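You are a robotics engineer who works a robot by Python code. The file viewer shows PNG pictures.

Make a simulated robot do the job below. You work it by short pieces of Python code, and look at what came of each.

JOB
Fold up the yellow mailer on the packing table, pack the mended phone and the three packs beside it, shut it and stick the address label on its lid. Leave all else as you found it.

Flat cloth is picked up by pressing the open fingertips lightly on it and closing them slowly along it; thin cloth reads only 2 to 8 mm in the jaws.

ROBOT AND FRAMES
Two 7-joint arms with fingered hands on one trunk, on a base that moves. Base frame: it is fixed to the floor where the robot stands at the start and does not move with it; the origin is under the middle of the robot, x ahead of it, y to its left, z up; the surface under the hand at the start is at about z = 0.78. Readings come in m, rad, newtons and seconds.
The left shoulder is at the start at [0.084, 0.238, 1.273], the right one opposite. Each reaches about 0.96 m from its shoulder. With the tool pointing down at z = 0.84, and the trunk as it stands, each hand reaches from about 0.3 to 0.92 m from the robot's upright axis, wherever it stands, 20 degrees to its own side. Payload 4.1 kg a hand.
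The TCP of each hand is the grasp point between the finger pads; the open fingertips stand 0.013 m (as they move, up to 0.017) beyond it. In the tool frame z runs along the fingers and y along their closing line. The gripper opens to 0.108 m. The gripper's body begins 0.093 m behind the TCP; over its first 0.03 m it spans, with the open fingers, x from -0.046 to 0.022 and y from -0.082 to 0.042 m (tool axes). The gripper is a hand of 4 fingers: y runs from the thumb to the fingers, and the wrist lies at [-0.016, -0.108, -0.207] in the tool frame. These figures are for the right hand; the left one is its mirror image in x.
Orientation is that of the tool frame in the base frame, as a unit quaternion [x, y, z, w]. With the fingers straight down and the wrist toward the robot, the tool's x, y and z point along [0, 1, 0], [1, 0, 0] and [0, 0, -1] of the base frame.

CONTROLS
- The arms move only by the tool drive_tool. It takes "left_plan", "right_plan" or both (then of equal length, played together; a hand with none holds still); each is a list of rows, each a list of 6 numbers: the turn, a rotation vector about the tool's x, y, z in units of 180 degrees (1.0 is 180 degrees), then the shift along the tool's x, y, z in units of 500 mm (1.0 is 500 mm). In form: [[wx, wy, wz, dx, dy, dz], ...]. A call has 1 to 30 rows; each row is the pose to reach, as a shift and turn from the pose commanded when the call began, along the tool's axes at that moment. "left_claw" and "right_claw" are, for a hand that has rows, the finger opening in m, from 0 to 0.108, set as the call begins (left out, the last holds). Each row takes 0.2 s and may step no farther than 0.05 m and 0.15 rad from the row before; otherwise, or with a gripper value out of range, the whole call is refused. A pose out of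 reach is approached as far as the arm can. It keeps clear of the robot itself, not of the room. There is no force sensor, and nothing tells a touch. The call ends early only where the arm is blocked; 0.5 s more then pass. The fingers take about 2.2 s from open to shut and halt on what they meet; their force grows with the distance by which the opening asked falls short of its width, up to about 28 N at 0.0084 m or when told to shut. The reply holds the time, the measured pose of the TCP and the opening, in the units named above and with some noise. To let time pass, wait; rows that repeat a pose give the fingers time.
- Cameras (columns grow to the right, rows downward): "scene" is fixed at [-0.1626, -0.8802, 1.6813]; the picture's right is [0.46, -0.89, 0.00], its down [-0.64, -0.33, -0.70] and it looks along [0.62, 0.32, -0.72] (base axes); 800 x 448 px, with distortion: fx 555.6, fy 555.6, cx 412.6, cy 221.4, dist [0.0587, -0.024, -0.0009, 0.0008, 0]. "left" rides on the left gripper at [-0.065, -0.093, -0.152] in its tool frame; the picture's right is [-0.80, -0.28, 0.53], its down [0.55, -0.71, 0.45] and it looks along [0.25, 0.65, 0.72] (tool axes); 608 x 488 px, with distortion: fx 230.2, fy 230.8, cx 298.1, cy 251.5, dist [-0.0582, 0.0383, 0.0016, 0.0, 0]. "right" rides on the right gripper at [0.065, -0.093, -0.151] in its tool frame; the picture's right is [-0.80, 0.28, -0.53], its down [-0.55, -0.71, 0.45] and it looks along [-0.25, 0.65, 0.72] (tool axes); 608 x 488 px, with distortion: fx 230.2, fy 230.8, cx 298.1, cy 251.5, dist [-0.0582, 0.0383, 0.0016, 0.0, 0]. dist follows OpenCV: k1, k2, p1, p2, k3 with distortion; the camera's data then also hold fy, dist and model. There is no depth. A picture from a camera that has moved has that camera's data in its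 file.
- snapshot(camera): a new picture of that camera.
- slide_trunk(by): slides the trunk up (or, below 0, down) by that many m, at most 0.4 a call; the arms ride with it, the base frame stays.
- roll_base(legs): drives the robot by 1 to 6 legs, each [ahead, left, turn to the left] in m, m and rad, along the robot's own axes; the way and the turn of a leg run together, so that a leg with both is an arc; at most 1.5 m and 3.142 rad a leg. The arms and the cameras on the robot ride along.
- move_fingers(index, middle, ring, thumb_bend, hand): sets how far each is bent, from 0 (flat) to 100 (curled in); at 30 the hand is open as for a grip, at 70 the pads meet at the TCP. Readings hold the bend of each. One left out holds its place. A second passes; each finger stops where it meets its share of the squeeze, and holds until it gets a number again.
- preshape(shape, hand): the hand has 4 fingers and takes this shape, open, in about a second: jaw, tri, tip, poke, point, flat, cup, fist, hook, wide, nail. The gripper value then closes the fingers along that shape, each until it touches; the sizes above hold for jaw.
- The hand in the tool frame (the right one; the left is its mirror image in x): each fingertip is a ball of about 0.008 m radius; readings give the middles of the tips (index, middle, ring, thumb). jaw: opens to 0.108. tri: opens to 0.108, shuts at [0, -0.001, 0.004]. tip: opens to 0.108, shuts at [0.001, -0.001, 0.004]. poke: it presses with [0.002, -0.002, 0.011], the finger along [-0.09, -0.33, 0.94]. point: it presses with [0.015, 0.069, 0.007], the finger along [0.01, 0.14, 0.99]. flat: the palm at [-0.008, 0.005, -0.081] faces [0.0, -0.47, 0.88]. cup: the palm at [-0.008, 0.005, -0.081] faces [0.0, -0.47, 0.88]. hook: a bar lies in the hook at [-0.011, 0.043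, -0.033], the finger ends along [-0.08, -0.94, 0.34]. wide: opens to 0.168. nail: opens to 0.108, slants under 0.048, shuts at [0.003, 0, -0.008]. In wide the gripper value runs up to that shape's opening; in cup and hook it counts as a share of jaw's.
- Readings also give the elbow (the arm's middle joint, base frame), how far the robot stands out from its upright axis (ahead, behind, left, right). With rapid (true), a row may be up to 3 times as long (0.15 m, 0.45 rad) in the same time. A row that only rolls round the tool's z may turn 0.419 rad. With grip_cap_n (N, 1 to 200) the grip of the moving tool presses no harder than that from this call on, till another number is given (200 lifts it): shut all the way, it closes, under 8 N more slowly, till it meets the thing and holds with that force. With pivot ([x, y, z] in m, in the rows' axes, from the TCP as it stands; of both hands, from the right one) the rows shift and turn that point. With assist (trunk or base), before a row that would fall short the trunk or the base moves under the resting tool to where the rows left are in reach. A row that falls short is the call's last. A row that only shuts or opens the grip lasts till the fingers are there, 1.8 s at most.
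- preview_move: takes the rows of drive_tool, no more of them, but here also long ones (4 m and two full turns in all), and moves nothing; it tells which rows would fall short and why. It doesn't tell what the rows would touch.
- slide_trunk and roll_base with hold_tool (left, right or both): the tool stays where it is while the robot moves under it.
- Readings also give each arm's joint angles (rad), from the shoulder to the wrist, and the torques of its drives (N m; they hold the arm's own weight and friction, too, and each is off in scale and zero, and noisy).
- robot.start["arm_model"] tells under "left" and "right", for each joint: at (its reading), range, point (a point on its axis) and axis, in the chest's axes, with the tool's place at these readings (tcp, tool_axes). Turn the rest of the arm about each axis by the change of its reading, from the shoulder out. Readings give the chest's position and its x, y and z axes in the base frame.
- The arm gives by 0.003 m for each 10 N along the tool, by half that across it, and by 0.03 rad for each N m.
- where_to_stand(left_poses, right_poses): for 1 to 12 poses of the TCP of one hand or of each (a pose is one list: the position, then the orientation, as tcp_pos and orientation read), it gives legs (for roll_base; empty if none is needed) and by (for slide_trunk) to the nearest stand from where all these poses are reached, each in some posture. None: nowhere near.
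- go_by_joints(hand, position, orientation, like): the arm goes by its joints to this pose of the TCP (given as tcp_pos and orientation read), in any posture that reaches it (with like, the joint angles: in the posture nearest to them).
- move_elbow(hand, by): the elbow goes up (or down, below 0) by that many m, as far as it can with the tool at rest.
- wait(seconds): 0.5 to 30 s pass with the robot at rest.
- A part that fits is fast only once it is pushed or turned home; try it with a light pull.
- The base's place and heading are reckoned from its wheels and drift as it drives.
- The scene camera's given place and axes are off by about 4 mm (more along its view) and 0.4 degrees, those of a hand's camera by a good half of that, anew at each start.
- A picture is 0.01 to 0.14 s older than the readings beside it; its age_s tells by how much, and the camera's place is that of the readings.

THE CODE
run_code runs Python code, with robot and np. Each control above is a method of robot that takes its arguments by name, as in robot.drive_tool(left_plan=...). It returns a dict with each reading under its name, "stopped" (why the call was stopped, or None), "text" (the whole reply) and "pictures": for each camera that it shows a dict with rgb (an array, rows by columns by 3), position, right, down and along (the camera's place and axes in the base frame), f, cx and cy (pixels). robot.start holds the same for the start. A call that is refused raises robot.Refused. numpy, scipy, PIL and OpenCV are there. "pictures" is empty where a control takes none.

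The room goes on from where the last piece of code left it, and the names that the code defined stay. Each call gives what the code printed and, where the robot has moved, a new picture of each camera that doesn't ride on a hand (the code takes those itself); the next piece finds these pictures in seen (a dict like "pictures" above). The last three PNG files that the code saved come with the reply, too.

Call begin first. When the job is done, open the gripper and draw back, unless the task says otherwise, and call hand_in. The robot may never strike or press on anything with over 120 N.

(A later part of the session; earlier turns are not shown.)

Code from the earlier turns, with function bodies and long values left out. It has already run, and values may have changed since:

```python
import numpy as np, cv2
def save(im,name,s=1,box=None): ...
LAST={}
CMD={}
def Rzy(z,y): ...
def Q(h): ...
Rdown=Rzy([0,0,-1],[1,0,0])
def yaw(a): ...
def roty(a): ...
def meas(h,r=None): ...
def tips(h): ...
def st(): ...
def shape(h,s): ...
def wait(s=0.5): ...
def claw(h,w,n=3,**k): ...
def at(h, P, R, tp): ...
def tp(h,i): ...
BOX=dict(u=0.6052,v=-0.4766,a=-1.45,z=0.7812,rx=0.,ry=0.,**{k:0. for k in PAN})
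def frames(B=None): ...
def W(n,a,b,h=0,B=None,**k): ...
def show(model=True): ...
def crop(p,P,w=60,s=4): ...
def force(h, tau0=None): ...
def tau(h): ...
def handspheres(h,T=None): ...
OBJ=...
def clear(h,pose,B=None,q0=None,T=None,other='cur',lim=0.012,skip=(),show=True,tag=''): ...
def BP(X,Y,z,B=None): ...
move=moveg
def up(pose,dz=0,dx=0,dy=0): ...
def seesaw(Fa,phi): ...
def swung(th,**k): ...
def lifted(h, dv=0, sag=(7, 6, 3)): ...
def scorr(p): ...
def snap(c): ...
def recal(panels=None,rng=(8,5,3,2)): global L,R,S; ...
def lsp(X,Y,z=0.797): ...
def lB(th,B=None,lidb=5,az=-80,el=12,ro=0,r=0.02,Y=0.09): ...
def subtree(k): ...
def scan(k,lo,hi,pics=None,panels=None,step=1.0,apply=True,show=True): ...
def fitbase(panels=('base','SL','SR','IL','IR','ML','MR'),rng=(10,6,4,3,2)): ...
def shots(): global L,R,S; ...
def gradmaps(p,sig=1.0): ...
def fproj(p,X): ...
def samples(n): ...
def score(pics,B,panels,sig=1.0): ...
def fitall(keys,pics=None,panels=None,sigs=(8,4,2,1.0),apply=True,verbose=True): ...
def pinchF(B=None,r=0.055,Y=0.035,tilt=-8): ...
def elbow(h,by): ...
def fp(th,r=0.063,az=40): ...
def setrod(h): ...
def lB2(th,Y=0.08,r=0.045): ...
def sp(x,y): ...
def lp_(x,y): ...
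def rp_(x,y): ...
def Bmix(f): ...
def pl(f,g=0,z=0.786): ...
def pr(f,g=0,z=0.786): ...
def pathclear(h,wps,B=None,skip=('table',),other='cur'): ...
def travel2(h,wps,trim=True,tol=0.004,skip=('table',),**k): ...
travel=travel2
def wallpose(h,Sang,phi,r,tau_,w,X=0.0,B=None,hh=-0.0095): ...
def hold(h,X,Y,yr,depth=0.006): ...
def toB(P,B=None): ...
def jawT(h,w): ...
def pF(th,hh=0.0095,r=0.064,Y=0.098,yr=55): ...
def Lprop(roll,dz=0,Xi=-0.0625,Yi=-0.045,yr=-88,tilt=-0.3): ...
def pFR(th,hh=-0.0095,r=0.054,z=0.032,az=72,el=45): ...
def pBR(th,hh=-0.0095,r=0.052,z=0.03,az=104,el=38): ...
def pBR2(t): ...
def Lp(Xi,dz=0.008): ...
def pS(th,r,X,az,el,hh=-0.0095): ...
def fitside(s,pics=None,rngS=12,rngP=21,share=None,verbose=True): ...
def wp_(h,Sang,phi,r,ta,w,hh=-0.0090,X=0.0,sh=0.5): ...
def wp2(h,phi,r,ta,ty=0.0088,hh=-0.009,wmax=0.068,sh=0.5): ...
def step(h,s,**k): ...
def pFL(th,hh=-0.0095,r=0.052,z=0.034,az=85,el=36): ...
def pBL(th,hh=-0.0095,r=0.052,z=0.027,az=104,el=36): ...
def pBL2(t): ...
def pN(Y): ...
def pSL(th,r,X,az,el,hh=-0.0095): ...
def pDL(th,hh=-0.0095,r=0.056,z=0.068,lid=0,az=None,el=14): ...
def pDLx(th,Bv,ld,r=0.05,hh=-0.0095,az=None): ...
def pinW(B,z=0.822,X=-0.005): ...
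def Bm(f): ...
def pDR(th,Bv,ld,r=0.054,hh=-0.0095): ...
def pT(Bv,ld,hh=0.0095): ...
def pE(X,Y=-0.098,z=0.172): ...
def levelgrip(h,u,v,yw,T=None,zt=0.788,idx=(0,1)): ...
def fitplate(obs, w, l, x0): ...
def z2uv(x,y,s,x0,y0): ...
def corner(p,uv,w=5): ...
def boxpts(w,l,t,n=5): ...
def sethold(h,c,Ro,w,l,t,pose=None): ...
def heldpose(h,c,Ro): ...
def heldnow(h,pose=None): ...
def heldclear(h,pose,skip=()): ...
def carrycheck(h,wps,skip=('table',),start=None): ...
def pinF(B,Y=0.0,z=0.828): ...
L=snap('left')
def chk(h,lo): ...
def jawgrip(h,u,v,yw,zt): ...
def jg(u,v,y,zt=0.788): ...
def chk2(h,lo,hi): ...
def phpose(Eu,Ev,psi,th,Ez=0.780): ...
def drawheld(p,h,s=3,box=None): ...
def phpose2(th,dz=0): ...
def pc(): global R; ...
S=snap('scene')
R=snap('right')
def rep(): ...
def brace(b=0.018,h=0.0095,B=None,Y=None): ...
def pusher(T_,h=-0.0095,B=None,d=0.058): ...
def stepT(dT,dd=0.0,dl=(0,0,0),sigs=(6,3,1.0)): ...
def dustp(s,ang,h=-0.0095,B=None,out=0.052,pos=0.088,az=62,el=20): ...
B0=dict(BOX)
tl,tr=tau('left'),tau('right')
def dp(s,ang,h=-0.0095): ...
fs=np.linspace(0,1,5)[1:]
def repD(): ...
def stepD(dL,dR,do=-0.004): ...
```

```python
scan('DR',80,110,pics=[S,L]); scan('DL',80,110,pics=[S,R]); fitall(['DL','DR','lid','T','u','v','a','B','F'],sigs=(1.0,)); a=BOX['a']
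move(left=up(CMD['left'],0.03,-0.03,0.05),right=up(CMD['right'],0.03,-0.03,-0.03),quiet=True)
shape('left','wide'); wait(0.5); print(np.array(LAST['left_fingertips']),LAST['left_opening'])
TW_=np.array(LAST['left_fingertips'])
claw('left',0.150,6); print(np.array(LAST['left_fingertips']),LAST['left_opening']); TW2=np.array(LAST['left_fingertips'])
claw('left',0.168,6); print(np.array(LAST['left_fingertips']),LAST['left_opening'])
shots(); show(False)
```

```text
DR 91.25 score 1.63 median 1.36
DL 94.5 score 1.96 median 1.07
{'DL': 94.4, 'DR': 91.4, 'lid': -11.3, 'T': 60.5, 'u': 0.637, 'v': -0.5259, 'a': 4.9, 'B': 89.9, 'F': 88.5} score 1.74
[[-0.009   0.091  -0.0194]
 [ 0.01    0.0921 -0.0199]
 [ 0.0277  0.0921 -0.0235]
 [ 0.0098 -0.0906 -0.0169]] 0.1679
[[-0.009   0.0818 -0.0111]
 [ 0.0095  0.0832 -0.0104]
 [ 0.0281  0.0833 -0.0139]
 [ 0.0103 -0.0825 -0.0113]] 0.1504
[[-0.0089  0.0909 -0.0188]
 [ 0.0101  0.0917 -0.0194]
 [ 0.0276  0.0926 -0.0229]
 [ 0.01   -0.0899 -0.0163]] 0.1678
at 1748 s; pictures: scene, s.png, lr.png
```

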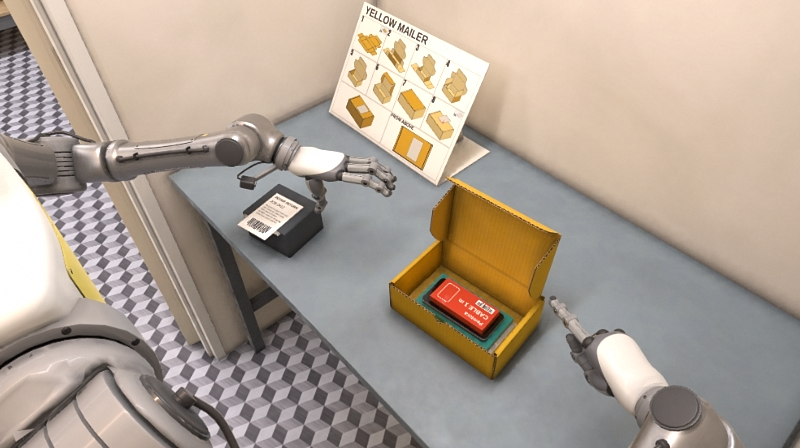

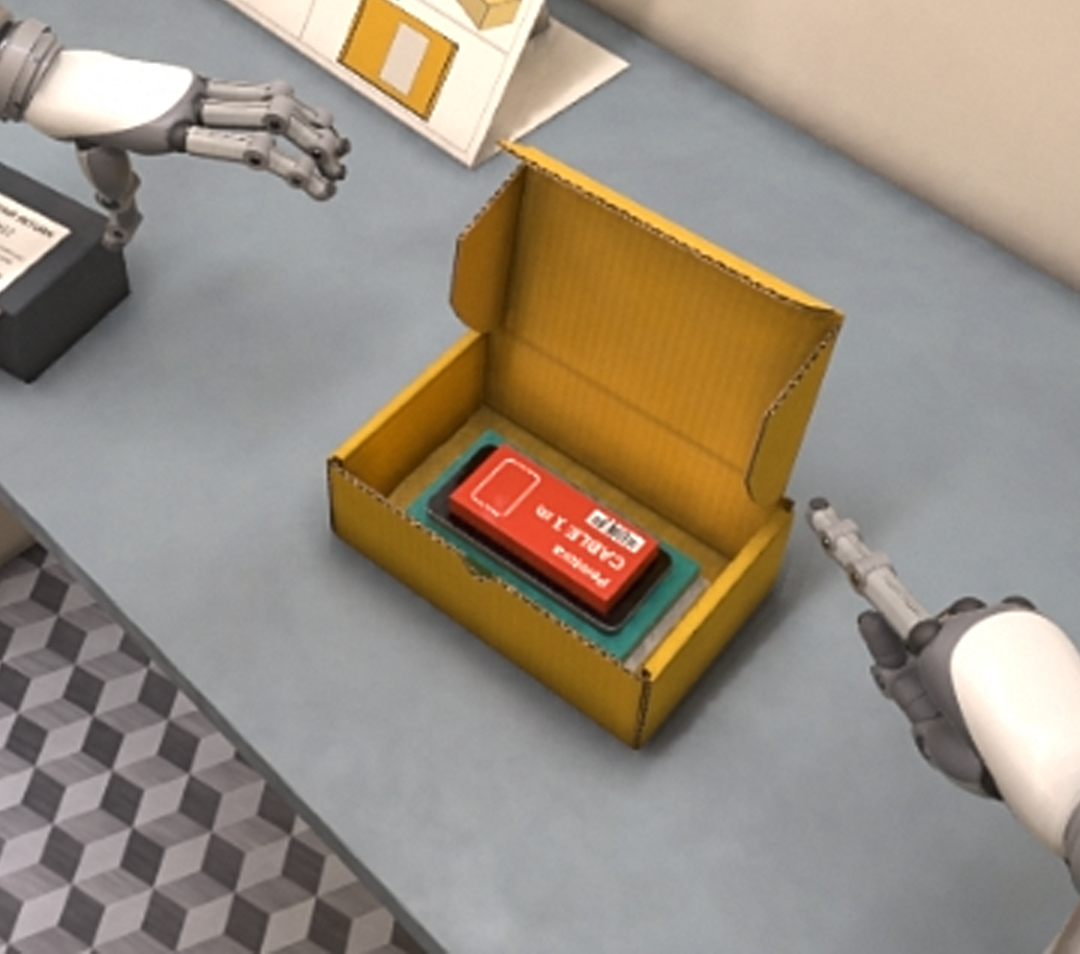

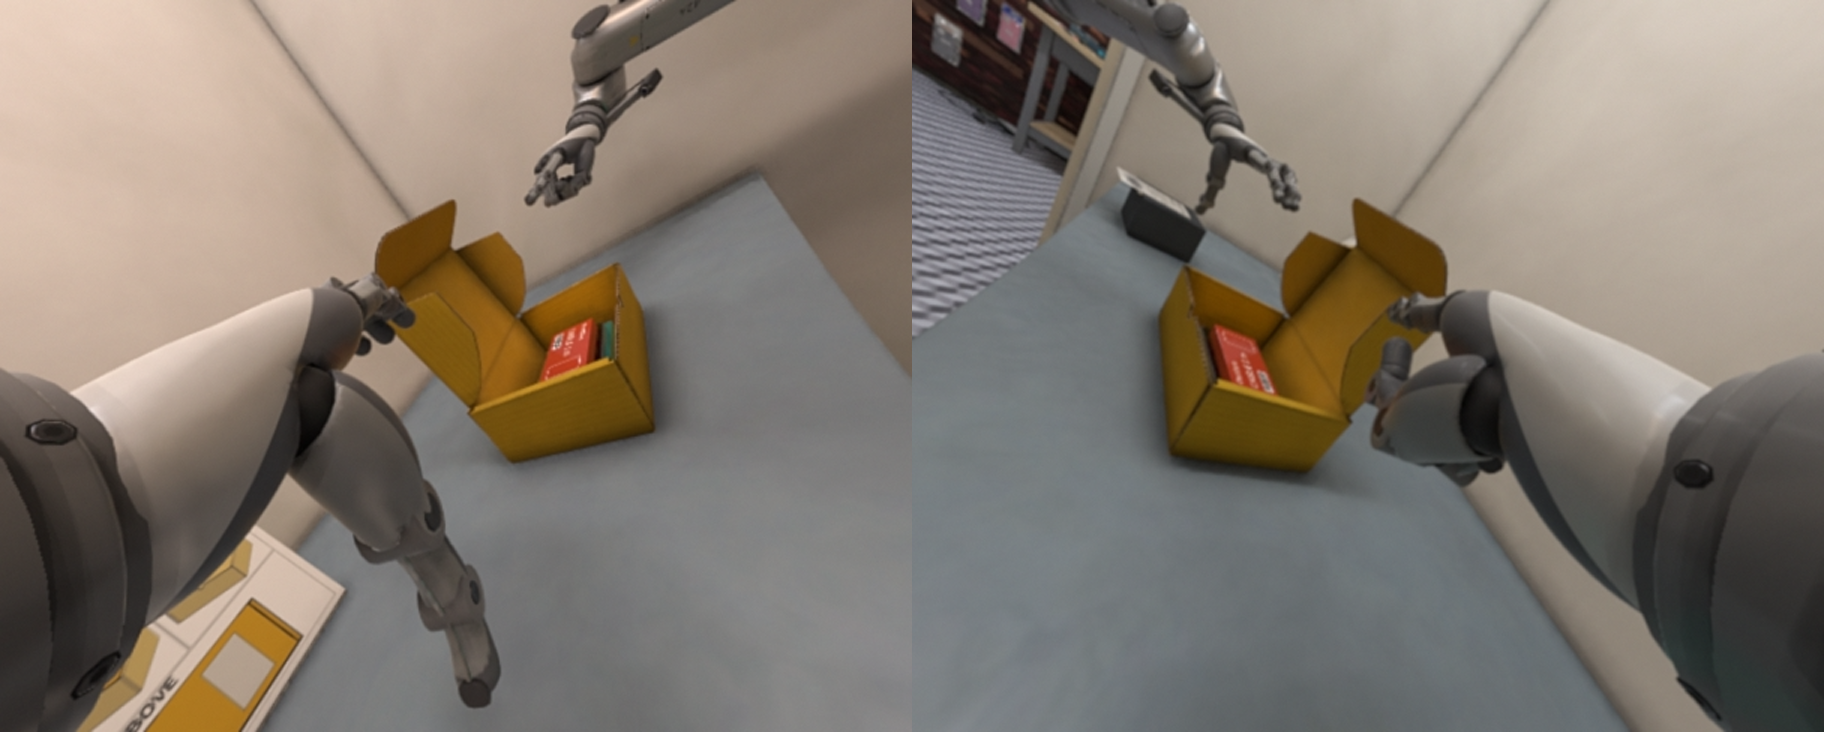

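```python
OBJ['stack']=(tuple(BP(0.002,0,0.804)),(0.046,0.088,0.022),a)
def clampL(Y,z,g,B=None,dY=0.0):
    B=B or BOX; Rz=yaw(B['a'])*Rzy([0,-np.cos(np.radians(g)),-np.sin(np.radians(g))],[1,0,0])
    return at('left',BP(0.0,Y+dY,z,B),Rz,np.array([0.01,0,-0.011]))
for g in (20,35,50):
    for Y in (0.108,0.10,0.09):
        for z in (0.82,):
            ps=clampL(Y,z,g); print(g,Y,z,end=' '); clear('left',ps,T=TW2,lim=0.02,other=None)
print(np.round(toB(clampL(0.1,0.82,35)[0]+clampL(0.1,0.82,35)[1].apply(TW2)),4))
```

```text
20 0.108 0.82  left ik 0.000 marg 0.50 elb [ 0.18 -0.15  0.91] | SL-thumbD -5, F-thumbD -3, FL-thumbD -3, BL-indexM -3, B-indexM -3, IL-indexD 1, ML-indexM 6, lid-indexM 10, DL-indexM 10, disp-j6 12, base-ringD 15, table-ringD 16
20 0.1 0.82  left ik 0.000 marg 0.48 elb [ 0.18 -0.15  0.91] | SL-thumbM -7, BL-indexM -6, B-indexM -6, F-thumbD -5, FL-thumbD -5, IL-indexM -1, ML-indexM 2, lid-indexM 6, DL-indexM 6, base-ringD 15, table-ringD 16, disp-j6 20
20 0.09 0.82  left ik 0.000 marg 0.46 elb [ 0.18 -0.16  0.91] | SL-thumbM -12, B-indexM -10, BL-indexM -10, F-thumbM -8, FL-thumbM -8, IL-indexM -4, ML-indexP -2, lid-indexM 2, DL-indexM 2, base-ringD 15, table-ringD 16
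35 0.108 0.82  left ik 0.000 marg 0.40 elb [ 0.17 -0.19  0.91] | SL-indexM -7, BL-indexM -6, B-indexM -6, F-thumbD -4, FL-thumbD -3, ML-indexM -2, IL-indexM -1, lid-indexM 4, DL-indexM 4, base-ringD 18, table-ringD 19
35 0.1 0.82  left ik 0.000 marg 0.38 elb [ 0.18 -0.19  0.91] | BL-indexM -9, B-indexM -9, SL-indexM -8, F-thumbM -7, FL-thumbM -7, ML-indexP -6, IL-indexM -3, lid-indexM -1, DL-indexM -1, base-ringD 18, table-ringD 19
35 0.09 0.82  left ik 0.000 marg 0.36 elb [ 0.18 -0.2   0.91] | F-thumbM -12, FL-thumbM -11, SL-thumbM -11, ML-indexP -10, B-indexM -10, BL-middleM -8, IL-indexP -7, lid-indexM -6, DL-indexM -6, base-ringD 18, table-ringD 19
50 0.108 0.82  left ik 0.000 marg 0.33 elb [ 0.18 -0.21  0.91] | B-indexM -10, BL-indexM -8, SL-thumbM -7, ML-indexM -6, IL-indexM -5, F-thumbD -5, FL-thumbD -5, lid-indexM -3, DL-indexM -3
50 0.1 0.82  left ik 0.000 marg 0.31 elb [ 0.19 -0.22  0.91] | SL-thumbM -11, B-indexM -10, lid-indexM -9, DL-indexM -9, F-thumbM -9, FL-thumbM -9, ML-indexP -6, IL-indexP -6, BL-middleM -6
50 0.09 0.82  left ik 0.000 marg 0.29 elb [ 0.19 -0.23  0.91] | ML-thumbM -12, F-thumbM -12, SL-thumbM -11, DL-indexP -11, FL-thumbM -10, B-indexM -10, IL-thumbM -10, lid-indexM -9, BL-middleP -9
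[[ 0.0818  0.0892  0.0544]
 [ 0.0832  0.0992  0.0389]
 [ 0.0833  0.1128  0.0256]
 [-0.0825  0.1004  0.0387]]
at 1748 s; pictures: none, as the robot has not moved
```

```python
shape('left','fist'); wait(0.5); TF=np.array(LAST['left_fingertips']); print(TF,LAST['left_bend'])
C,r,n=handspheres('left')
for nm in sorted(set(n)):
    i=[j for j in range(len(n)) if n[j]==nm]; print(nm,'xmin %.3f zmax %.3f y %.3f..%.3f'%((C[i,0]-r[i]).min(),(C[i,2]+r[i]).max(),(C[i,1]-r[i]).min(),(C[i,1]+r[i]).max()))
shots(); save(L,'l',2); save(crop(S,meas('left')[0]+[0,0,0.05],70,6),'s'); save(crop(R,meas('left')[0]+[0,0,0.05],60,7),'r')
```

```text
[[-0.0078  0.0163 -0.0134]
 [ 0.0113 -0.008  -0.0581]
 [ 0.0276 -0.0099 -0.0674]
 [-0.009   0.0207 -0.0273]] [73.0, 98.0, 100.0, 89.0]
cam xmin -0.090 zmax -0.138 y -0.122..-0.065
indexD xmin -0.017 zmax -0.005 y 0.008..0.041
indexM xmin -0.019 zmax -0.009 y 0.023..0.060
indexP xmin -0.021 zmax -0.030 y 0.023..0.060
middleD xmin 0.002 zmax -0.035 y -0.016..0.009
middleM xmin 0.002 zmax -0.030 y -0.009..0.038
middleP xmin 0.001 zmax -0.030 y 0.018..0.047
palm xmin -0.025 zmax -0.080 y -0.067..0.043
ringD xmin 0.018 zmax -0.043 y -0.018..0.000
ringM xmin 0.018 zmax -0.029 y -0.018..0.027
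ringP xmin 0.019 zmax -0.029 y 0.007..0.042
thumbD xmin -0.018 zmax -0.018 y -0.013..0.029
thumbM xmin -0.019 zmax -0.017 y -0.042..0.008
thumbP xmin -0.020 zmax -0.042 y -0.044..-0.008
wrist xmin -0.034 zmax -0.115 y -0.158..-0.028
at 1750 s; pictures: scene, l.png, s.png, r.png
```

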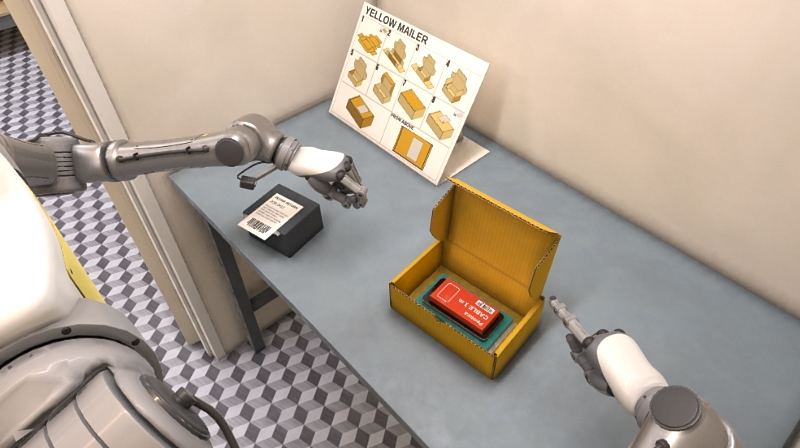

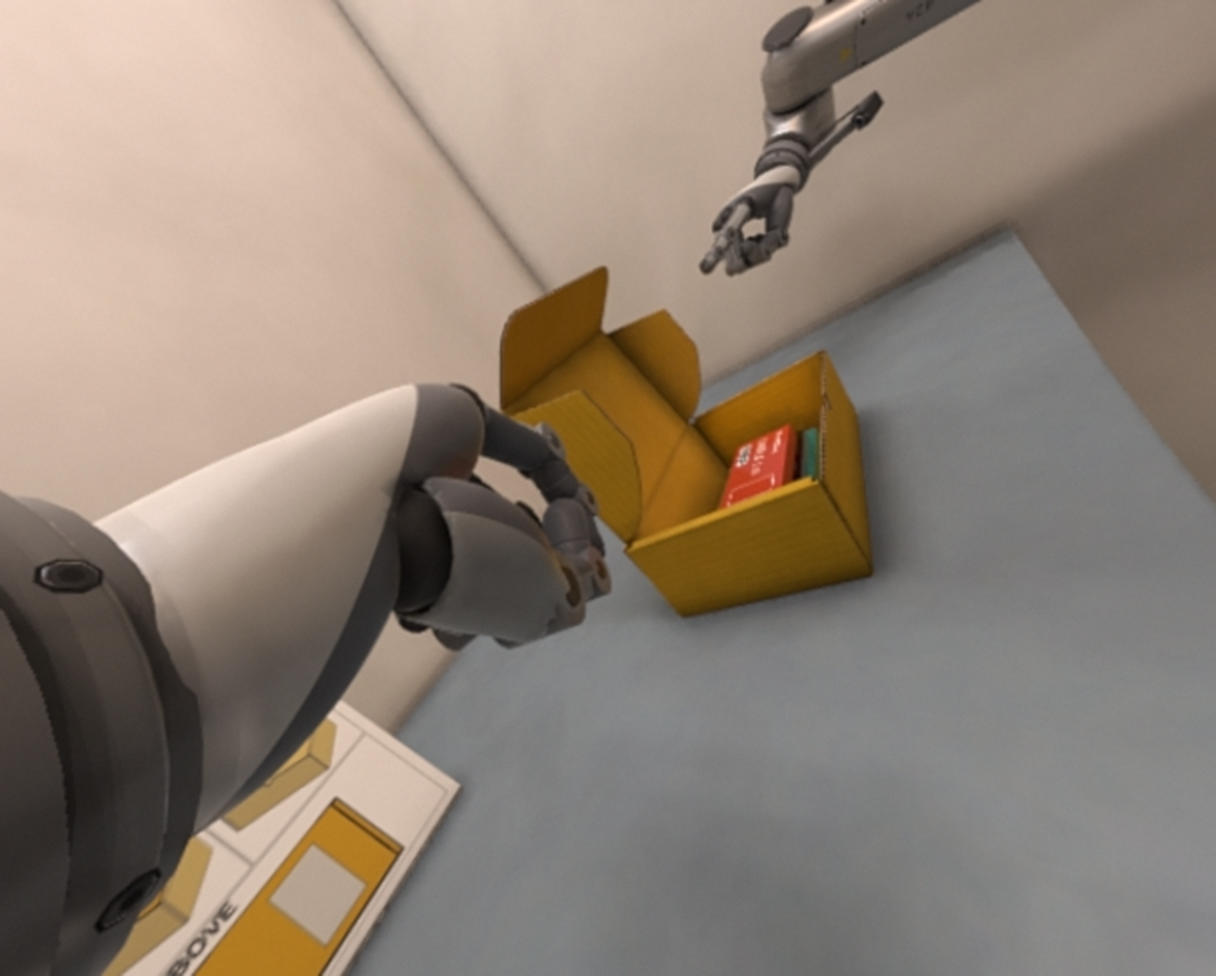

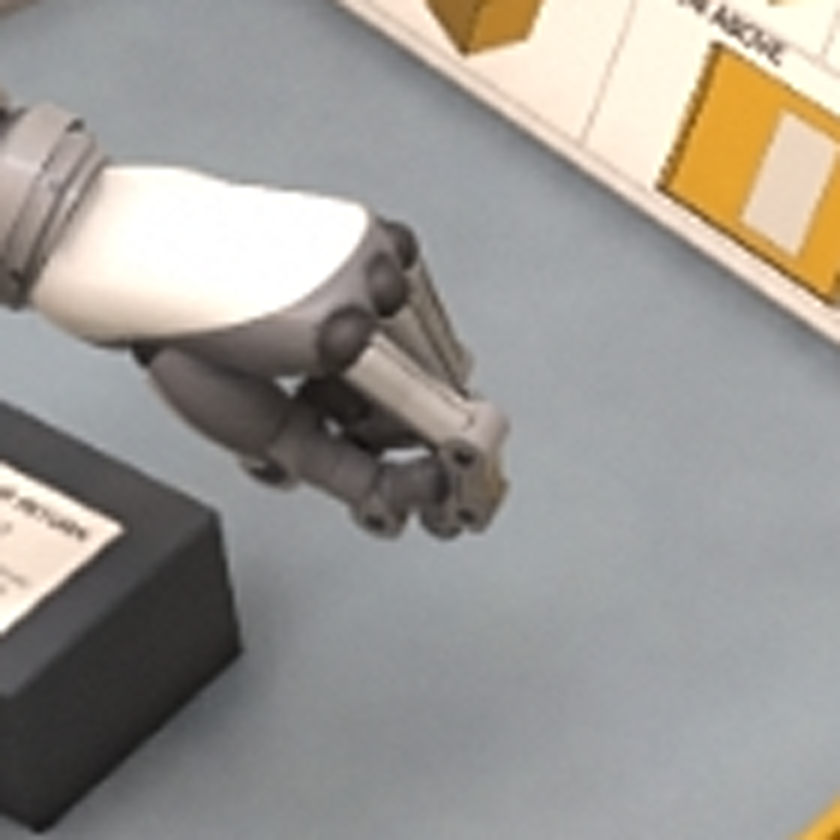

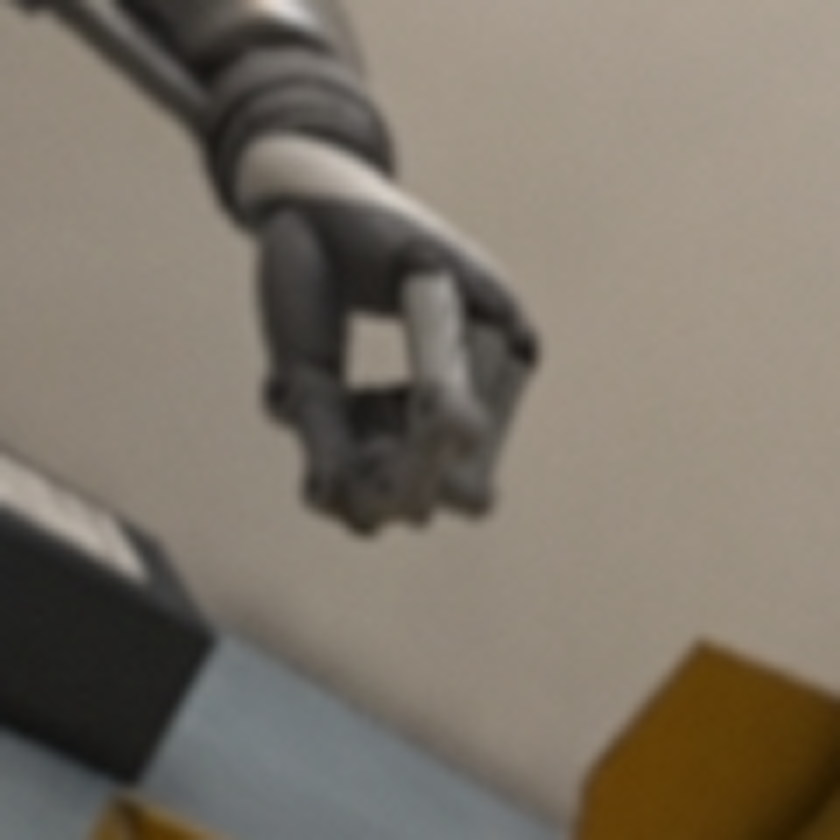

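```python
def stopL(Y=0.055,z=0.812,tilt=25,yw=-90,gap=0.003,B=None):
    B=B or BOX; R_=yaw(B['a']+yw)*roty(-tilt)*Rdown
    return at('left',BP(0.076+gap,Y,z,B),R_,np.array([-0.020,0.02,-0.02]))
for tilt in (15,30,45):
    for yw in (-92,):
        ps=stopL(tilt=tilt,yw=yw); print(tilt,yw,end=' '); clear('left',ps,lim=0.02,other=None)
def closeR(phi,T_,w=0.06,d=0.048,Y=0.0,tilt=None,B=None,hT=-0.0095,hL=-0.0095,T=None,mintilt=0):
    B=dict(B or BOX); B['lid']=phi+90-B['B']; B['T']=T_
    TT=jawT('right',w) if T is None else T; Pth=W('T',d,Y,hT,B=B); f=(TT[0]+TT[1])/2
    R_,t_=frames(B)['lid']
    if tilt is None:
        best=mintilt
        for tl_ in np.arange(mintilt,70,0.25):
            Rr=yaw(B['a'])*roty(-tl_)*Rdown; Pf=Pth+Rr.apply(f-TT[3]); best=tl_
            if ((Pf-t_)@R_)[2]<=hL: break
        tilt=best
    Rr=yaw(B['a'])*roty(-tilt)*Rdown; Pf=Pth+Rr.apply(f-TT[3])
    return at('right',Pth,Rr,TT[3]),B,tilt,(Pf-t_)@R_
q=Q('right')
for phi,T_ in ((-11,60),(0,70),(15,80),(30,82),(45,82),(50,86),(54,95),(57,104),(62,104),(66,104)):
    ps,B,tl_,pf=closeR(phi,T_); tip=toB(W('T',0.073,0,0,B=B))
    print(phi,T_,'tilt',tl_,'fing',np.round(pf[[0,2]],3),'tuck tip',np.round(tip[[0,2]],4),end=' ')
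    q,o=clear('right',ps,B=B,q0=q,T=jawT('right',0.06),lim=0.012,other=None)
```

```text
15 -92  left ik 0.000 marg 0.59 elb [ 0.44 -0.19  1.1 ] | lid-palm -7, DL-palm -3, B-indexP 3, SL-thumbP 5, BL-thumbP 7, ML-thumbP 9, IL-thumbP 10, table-indexD 17, base-indexD 20
30 -92  left ik 0.012 marg 0.49 elb [ 0.41 -0.2   1.06] | lid-palm -5, DL-palm -3, B-indexP 4, SL-thumbP 5, BL-thumbP 7, IL-thumbP 12, ML-palm 12, table-thumbM 16, base-thumbM 19
45 -92  left ik 0.043 marg 0.44 elb [ 0.4  -0.21  1.05] | lid-palm -2, DL-palm -2, SL-palm 1, B-palm 3, BL-palm 4, ML-palm 5, IL-palm 6, table-thumbP 8, base-thumbM 14
-11 60 tilt 0.0 fing [ 0.188 -0.038] tuck tip [0.0469 0.2668]  right ik 0.000 marg 0.35 elb [ 0.4  -0.69  1.06] | T-thumbD 1
0 70 tilt 0.0 fing [ 0.167 -0.034] tuck tip [0.0061 0.2465]  right ik 0.000 marg 0.28 elb [ 0.38 -0.7   1.04] | T-thumbD 1
15 80 tilt 0.0 fing [ 0.14  -0.027] tuck tip [-0.035   0.2103]  right ik 0.000 marg 0.25 elb [ 0.35 -0.71  1.01] | T-thumbD 0
30 82 tilt 0.0 fing [ 0.12  -0.018] tuck tip [-0.0645  0.175 ]  right ik 0.000 marg 0.26 elb [ 0.31 -0.72  0.98] | T-thumbD 0, lid-indexD 9
45 82 tilt 3.75 fing [ 0.108 -0.01 ] tuck tip [-0.0847  0.1357]  right ik 0.000 marg 0.37 elb [ 0.27 -0.74  0.96] | lid-indexD 0, T-thumbD 0
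50 86 tilt 10.0 fing [ 0.106 -0.01 ] tuck tip [-0.0856  0.1179]  right ik 0.000 marg 0.42 elb [ 0.24 -0.75  0.95] | T-thumbD 1, lid-indexD 1
54 95 tilt 15.5 fing [ 0.1  -0.01] tuck tip [-0.0786  0.1   ]  right ik 0.000 marg 0.43 elb [ 0.22 -0.75  0.94] | lid-indexD 0, T-thumbD 0
57 104 tilt 18.75 fing [ 0.092 -0.01 ] tuck tip [-0.069   0.0874]  right ik 0.000 marg 0.46 elb [ 0.2  -0.75  0.93] | lid-indexD 0, T-thumbD 0
62 104 tilt 23.75 fing [ 0.092 -0.01 ] tuck tip [-0.0692  0.0748]  right ik 0.000 marg 0.49 elb [ 0.17 -0.76  0.93] | lid-indexD 0, T-thumbD 0
66 104 tilt 27.75 fing [ 0.092 -0.01 ] tuck tip [-0.0686  0.0648]  right ik 0.000 marg 0.52 elb [ 0.15 -0.76  0.92] | lid-indexD 0, T-thumbD 0, F-thumbD 8
at 1750 s; pictures: none, as the robot has not moved
```

```python
pw=stopL(Y=0.075,z=0.815,tilt=15,yw=-88,gap=0.025)
wl=[(np.array([0.70,-0.28,0.88]),yaw(a-80)*roty(-15)*Rdown),up(pw,0.02,0,0.10),pw]
carrycheck('left',wl)
travel('left',wl)
shape('right','jaw'); claw('right',0.060,6); wait(0.5); TRJ=np.array(LAST['right_fingertips']); print(TRJ)
ps0=closeR(-11,60,T=TRJ)[0]
wr=[(np.array([0.62,-0.72,1.03]),yaw(30)*Rdown),(np.array([0.68,-0.62,1.10]),yaw(10)*Rdown),up(ps0,0.04),up(ps0,0.012,0.008)]
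carrycheck('right',wr)
```

```text
0 [ 0.7  -0.28  0.88] hand 82 ('DL', 'indexP') held 9000 () marg 0.51 ikerr 0.000 elbV 0.02..0.09
1 [ 0.749 -0.326  0.811] hand 44 ('SL', 'indexP') held 9000 () marg 0.80 ikerr 0.000 elbV -0.10..0.01
2 [ 0.749 -0.426  0.791] hand 13 ('lid', 'palm') held 9000 () marg 0.57 ikerr 0.000 elbV -0.19..-0.10
[[ 0.0094  0.0367  0.0052]
 [-0.0104  0.0373  0.0042]
 [-0.0273  0.0374 -0.0001]
 [-0.0036 -0.0383  0.0032]]
0 [ 0.62 -0.72  1.03] hand 56 ('wallR', 'elbow') held 9000 () marg 0.42 ikerr 0.000 elbV -0.92..-0.90
1 [ 0.68 -0.62  1.1 ] hand 22 ('T', 'indexD') held 9000 () marg 0.26 ikerr 0.000 elbV -0.91..-0.83
2 [ 0.747 -0.513  1.082] hand 27 ('T', 'thumbD') held 9000 () marg 0.26 ikerr 0.000 elbV -0.82..-0.74
3 [ 0.755 -0.513  1.054] hand 14 ('T', 'thumbD') held 9000 () marg 0.36 ikerr 0.000 elbV -0.74..-0.74
at 1764 s; pictures: scene
```

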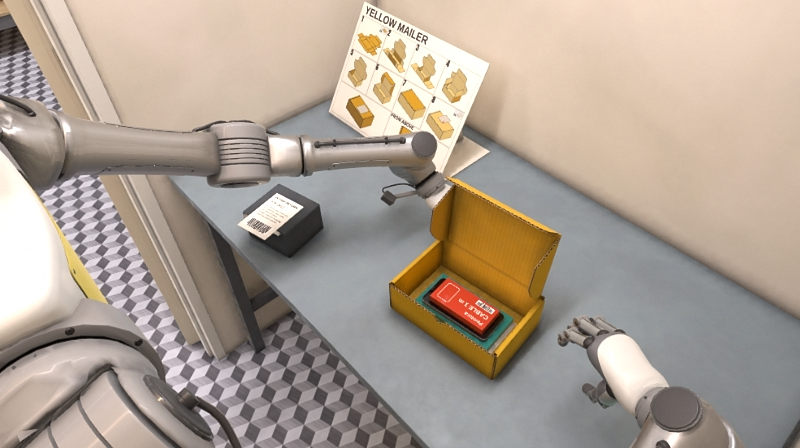

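```python
travel('right',wr); st()
shots(); fitall(['u','v','a','B','lid','T'],sigs=(2,1.0)); show()
def repC():
    Fr=frames(); Tp=tips('right')
    print('thumb in T',np.round((Tp[3]-Fr['T'][1])@Fr['T'][0],4),'fingers in lid',np.round(((Tp[:2]-Fr['lid'][1])@Fr['lid'][0])[:,[0,2]],4).tolist(),'tuck tip',np.round(toB(W('T',0.073,0,0))[[0,2]],4),'F top',np.round(toB(W('F',0.078,0,0))[[0,2]],4),'open',LAST['right_opening'])
repC()
```

```text
left [ 0.7494 -0.4248  0.7886] z [ 0.03 -0.26 -0.96] y [ 0.12 -0.96  0.26] open 0.0001 q [ 0.95  0.22 -0.69  0.71  1.64 -1.   -1.3 ] elb [ 0.43 -0.17  1.08]
right [ 0.7537 -0.5138  1.053 ] z [-0. -0. -1.] y [ 1.    0.09 -0.  ] open 0.0595 q [ 0.93  0.41 -0.63  1.67  0.47 -1.62  0.79] elb [ 0.42 -0.74  1.1 ]
base [ 0.015 -0.411 -1.21 ] chestz 1.2826 t 1774.4
{'u': 0.6363, 'v': -0.525, 'a': 4.9, 'B': 90.3, 'lid': -11.1, 'T': 59.8} score 1.04
thumb in T [ 0.0486 -0.0026 -0.0236] fingers in lid [[0.1997, -0.0439], [0.2009, -0.0444]] tuck tip [0.0457 0.2669] F top [-0.0765  0.078 ] open 0.0595
at 1774 s; pictures: scene, s.png, lr.png
```

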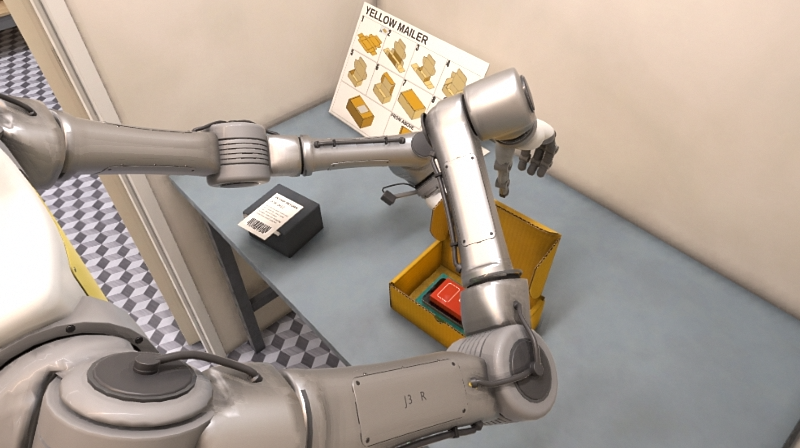

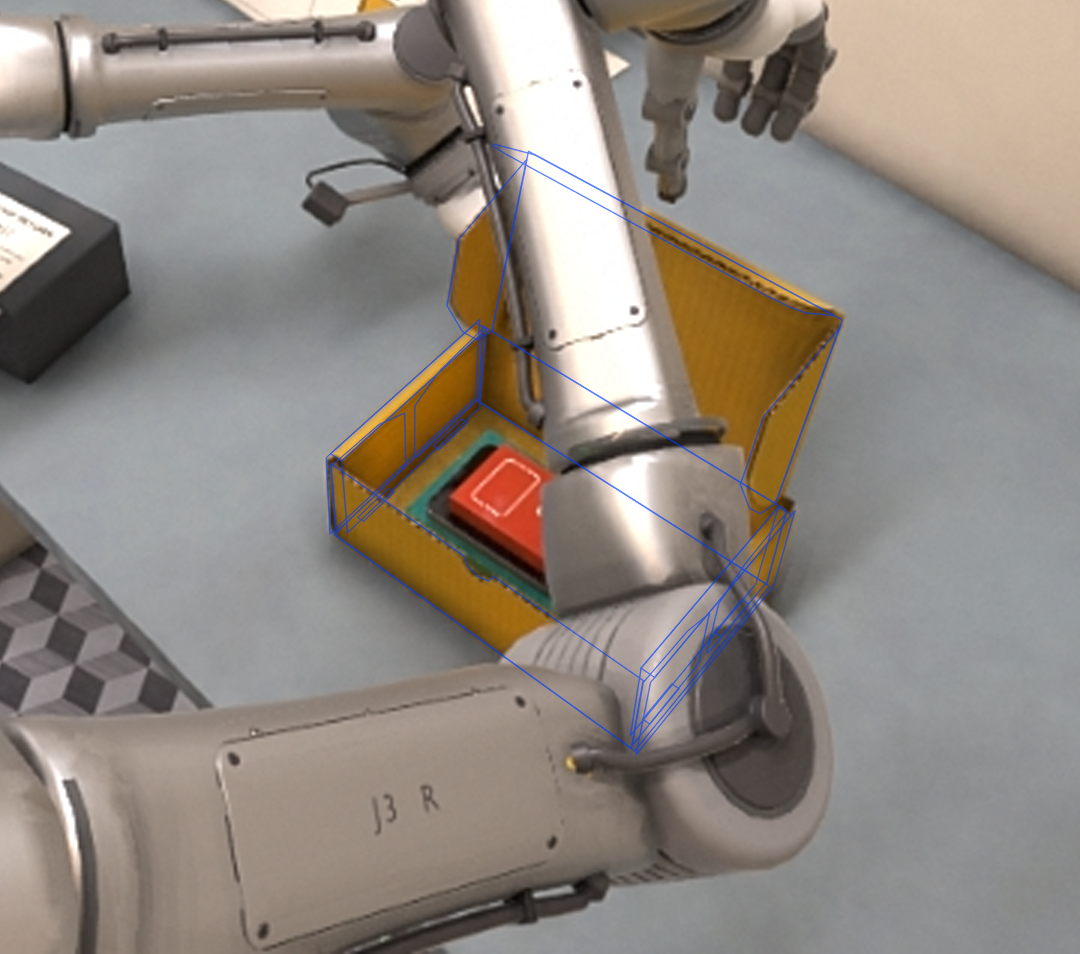

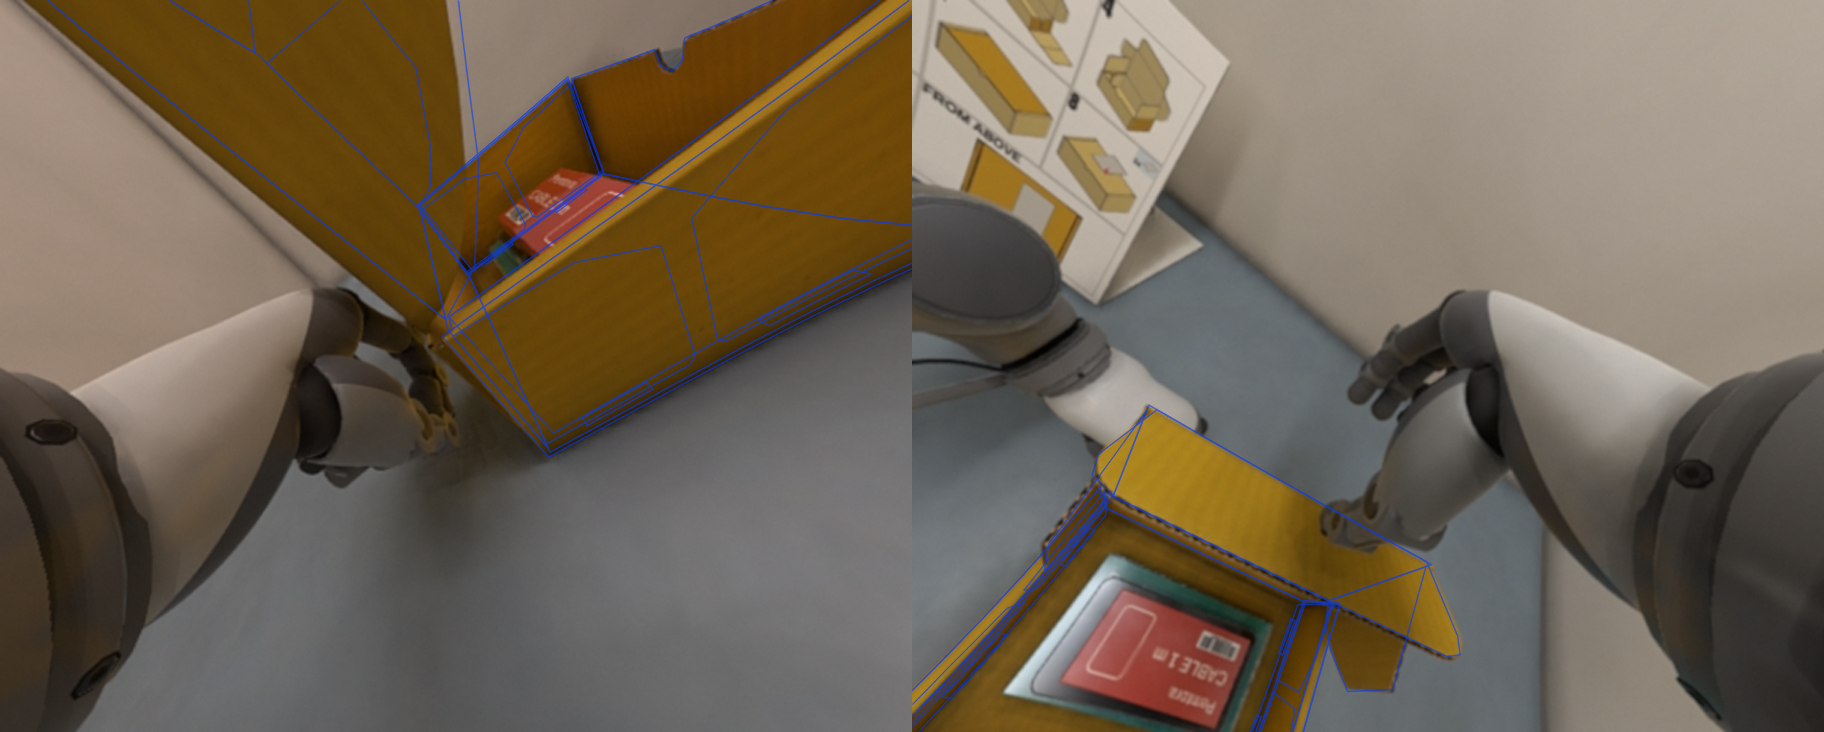

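```python
B0=dict(BOX); tr=tau('right')
def cp(phi,T_,**k): return closeR(phi,T_,B=B0,T=TRJ,**k)[0]
move(right=[cp(-11,60,hT=-0.012),cp(-9,64),cp(-3,70),cp(4,75),cp(12,79)],ds=0.007,hold=2,quiet=True)
print(np.round(force('right',tr),1))
shots(); BOX.update(lid=9,T=76); fitall(['lid','T','u','v','a','B'],sigs=(8,4,2,1.0)); repC(); show()
```

```text
[-1.5  0.2  4.3]
{'lid': 18.1, 'T': 69.0, 'u': 0.6357, 'v': -0.5265, 'a': 4.4, 'B': 89.7} score 0.86
thumb in T [ 0.0362 -0.0014 -0.0106] fingers in lid [[0.1408, -0.0406], [0.1415, -0.0417]] tuck tip [-0.0418  0.2187] F top [-0.0765  0.078 ] open 0.0595
at 1778 s; pictures: scene, s.png, lr.png
```

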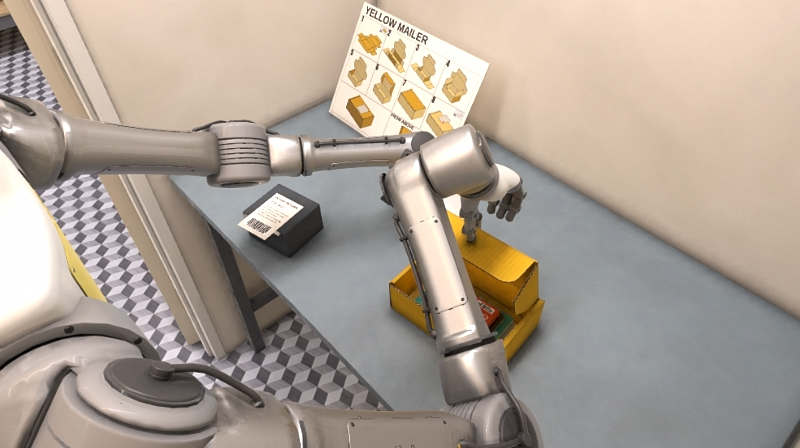

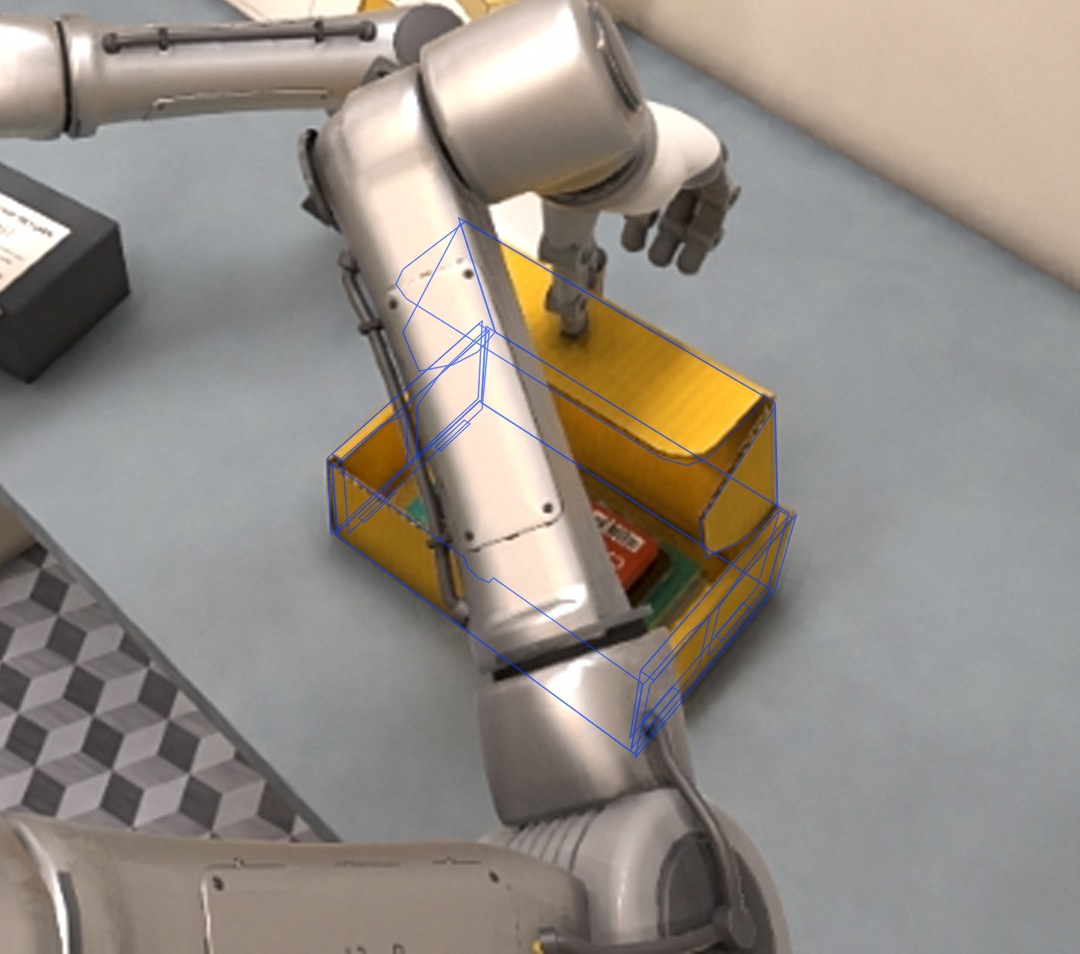

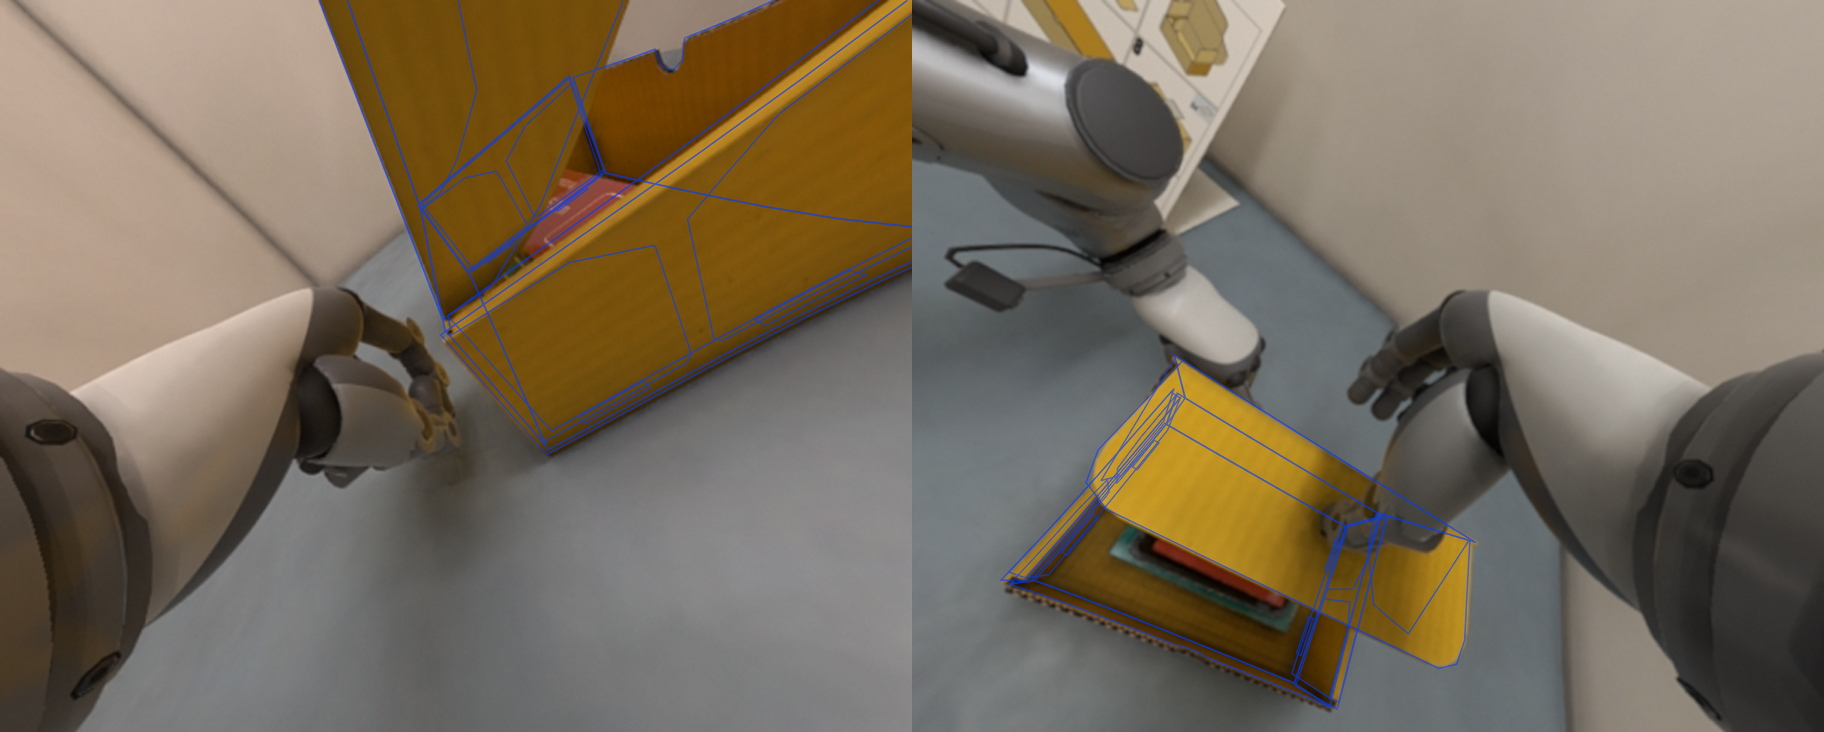

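```python
B0=dict(BOX)
pL=stopL(Y=0.055,z=0.812,tilt=15,yw=-92,gap=0.004); clear('left',pL,lim=0.02)
move(left=pL,ds=0.008,quiet=True)
move(right=[cp(22,66,d=0.039),cp(28,63,d=0.046),cp(34,62,d=0.052)],ds=0.007,hold=2,quiet=True)
print(np.round(force('right',tr),1))
shots(); BOX.update(lid=34,T=62); fitall(['lid','T','u','v','a','B'],sigs=(8,4,2,1.0)); repC(); show(); clear('left',meas('left'),lim=0.02)
```

```text
left ik 0.000 marg 0.56 elb [ 0.44 -0.19  1.09] | B-indexP 4, lid-indexP 4, SL-thumbP 6, BL-thumbP 8, DL-thumbP 9, ML-thumbP 10, IL-thumbP 11, table-indexD 16
[0.6 0.7 3.4]
{'lid': 32.8, 'T': 67.0, 'u': 0.6362, 'v': -0.5268, 'a': 4.5, 'B': 88.2} score 0.77
thumb in T [ 0.061  -0.0013 -0.0093] fingers in lid [[0.135, -0.0106], [0.1354, -0.0116]] tuck tip [-0.0688  0.1911] F top [-0.0765  0.078 ] open 0.0603
 left ik 0.000 marg 0.56 elb [ 0.44 -0.19  1.09] | B-indexP 0, lid-indexP 1, BL-thumbP 4, SL-thumbP 5, DL-thumbP 5, ML-thumbP 9, IL-thumbP 9, table-indexD 14, base-indexD 17
at 1782 s; pictures: scene, s.png, lr.png
```

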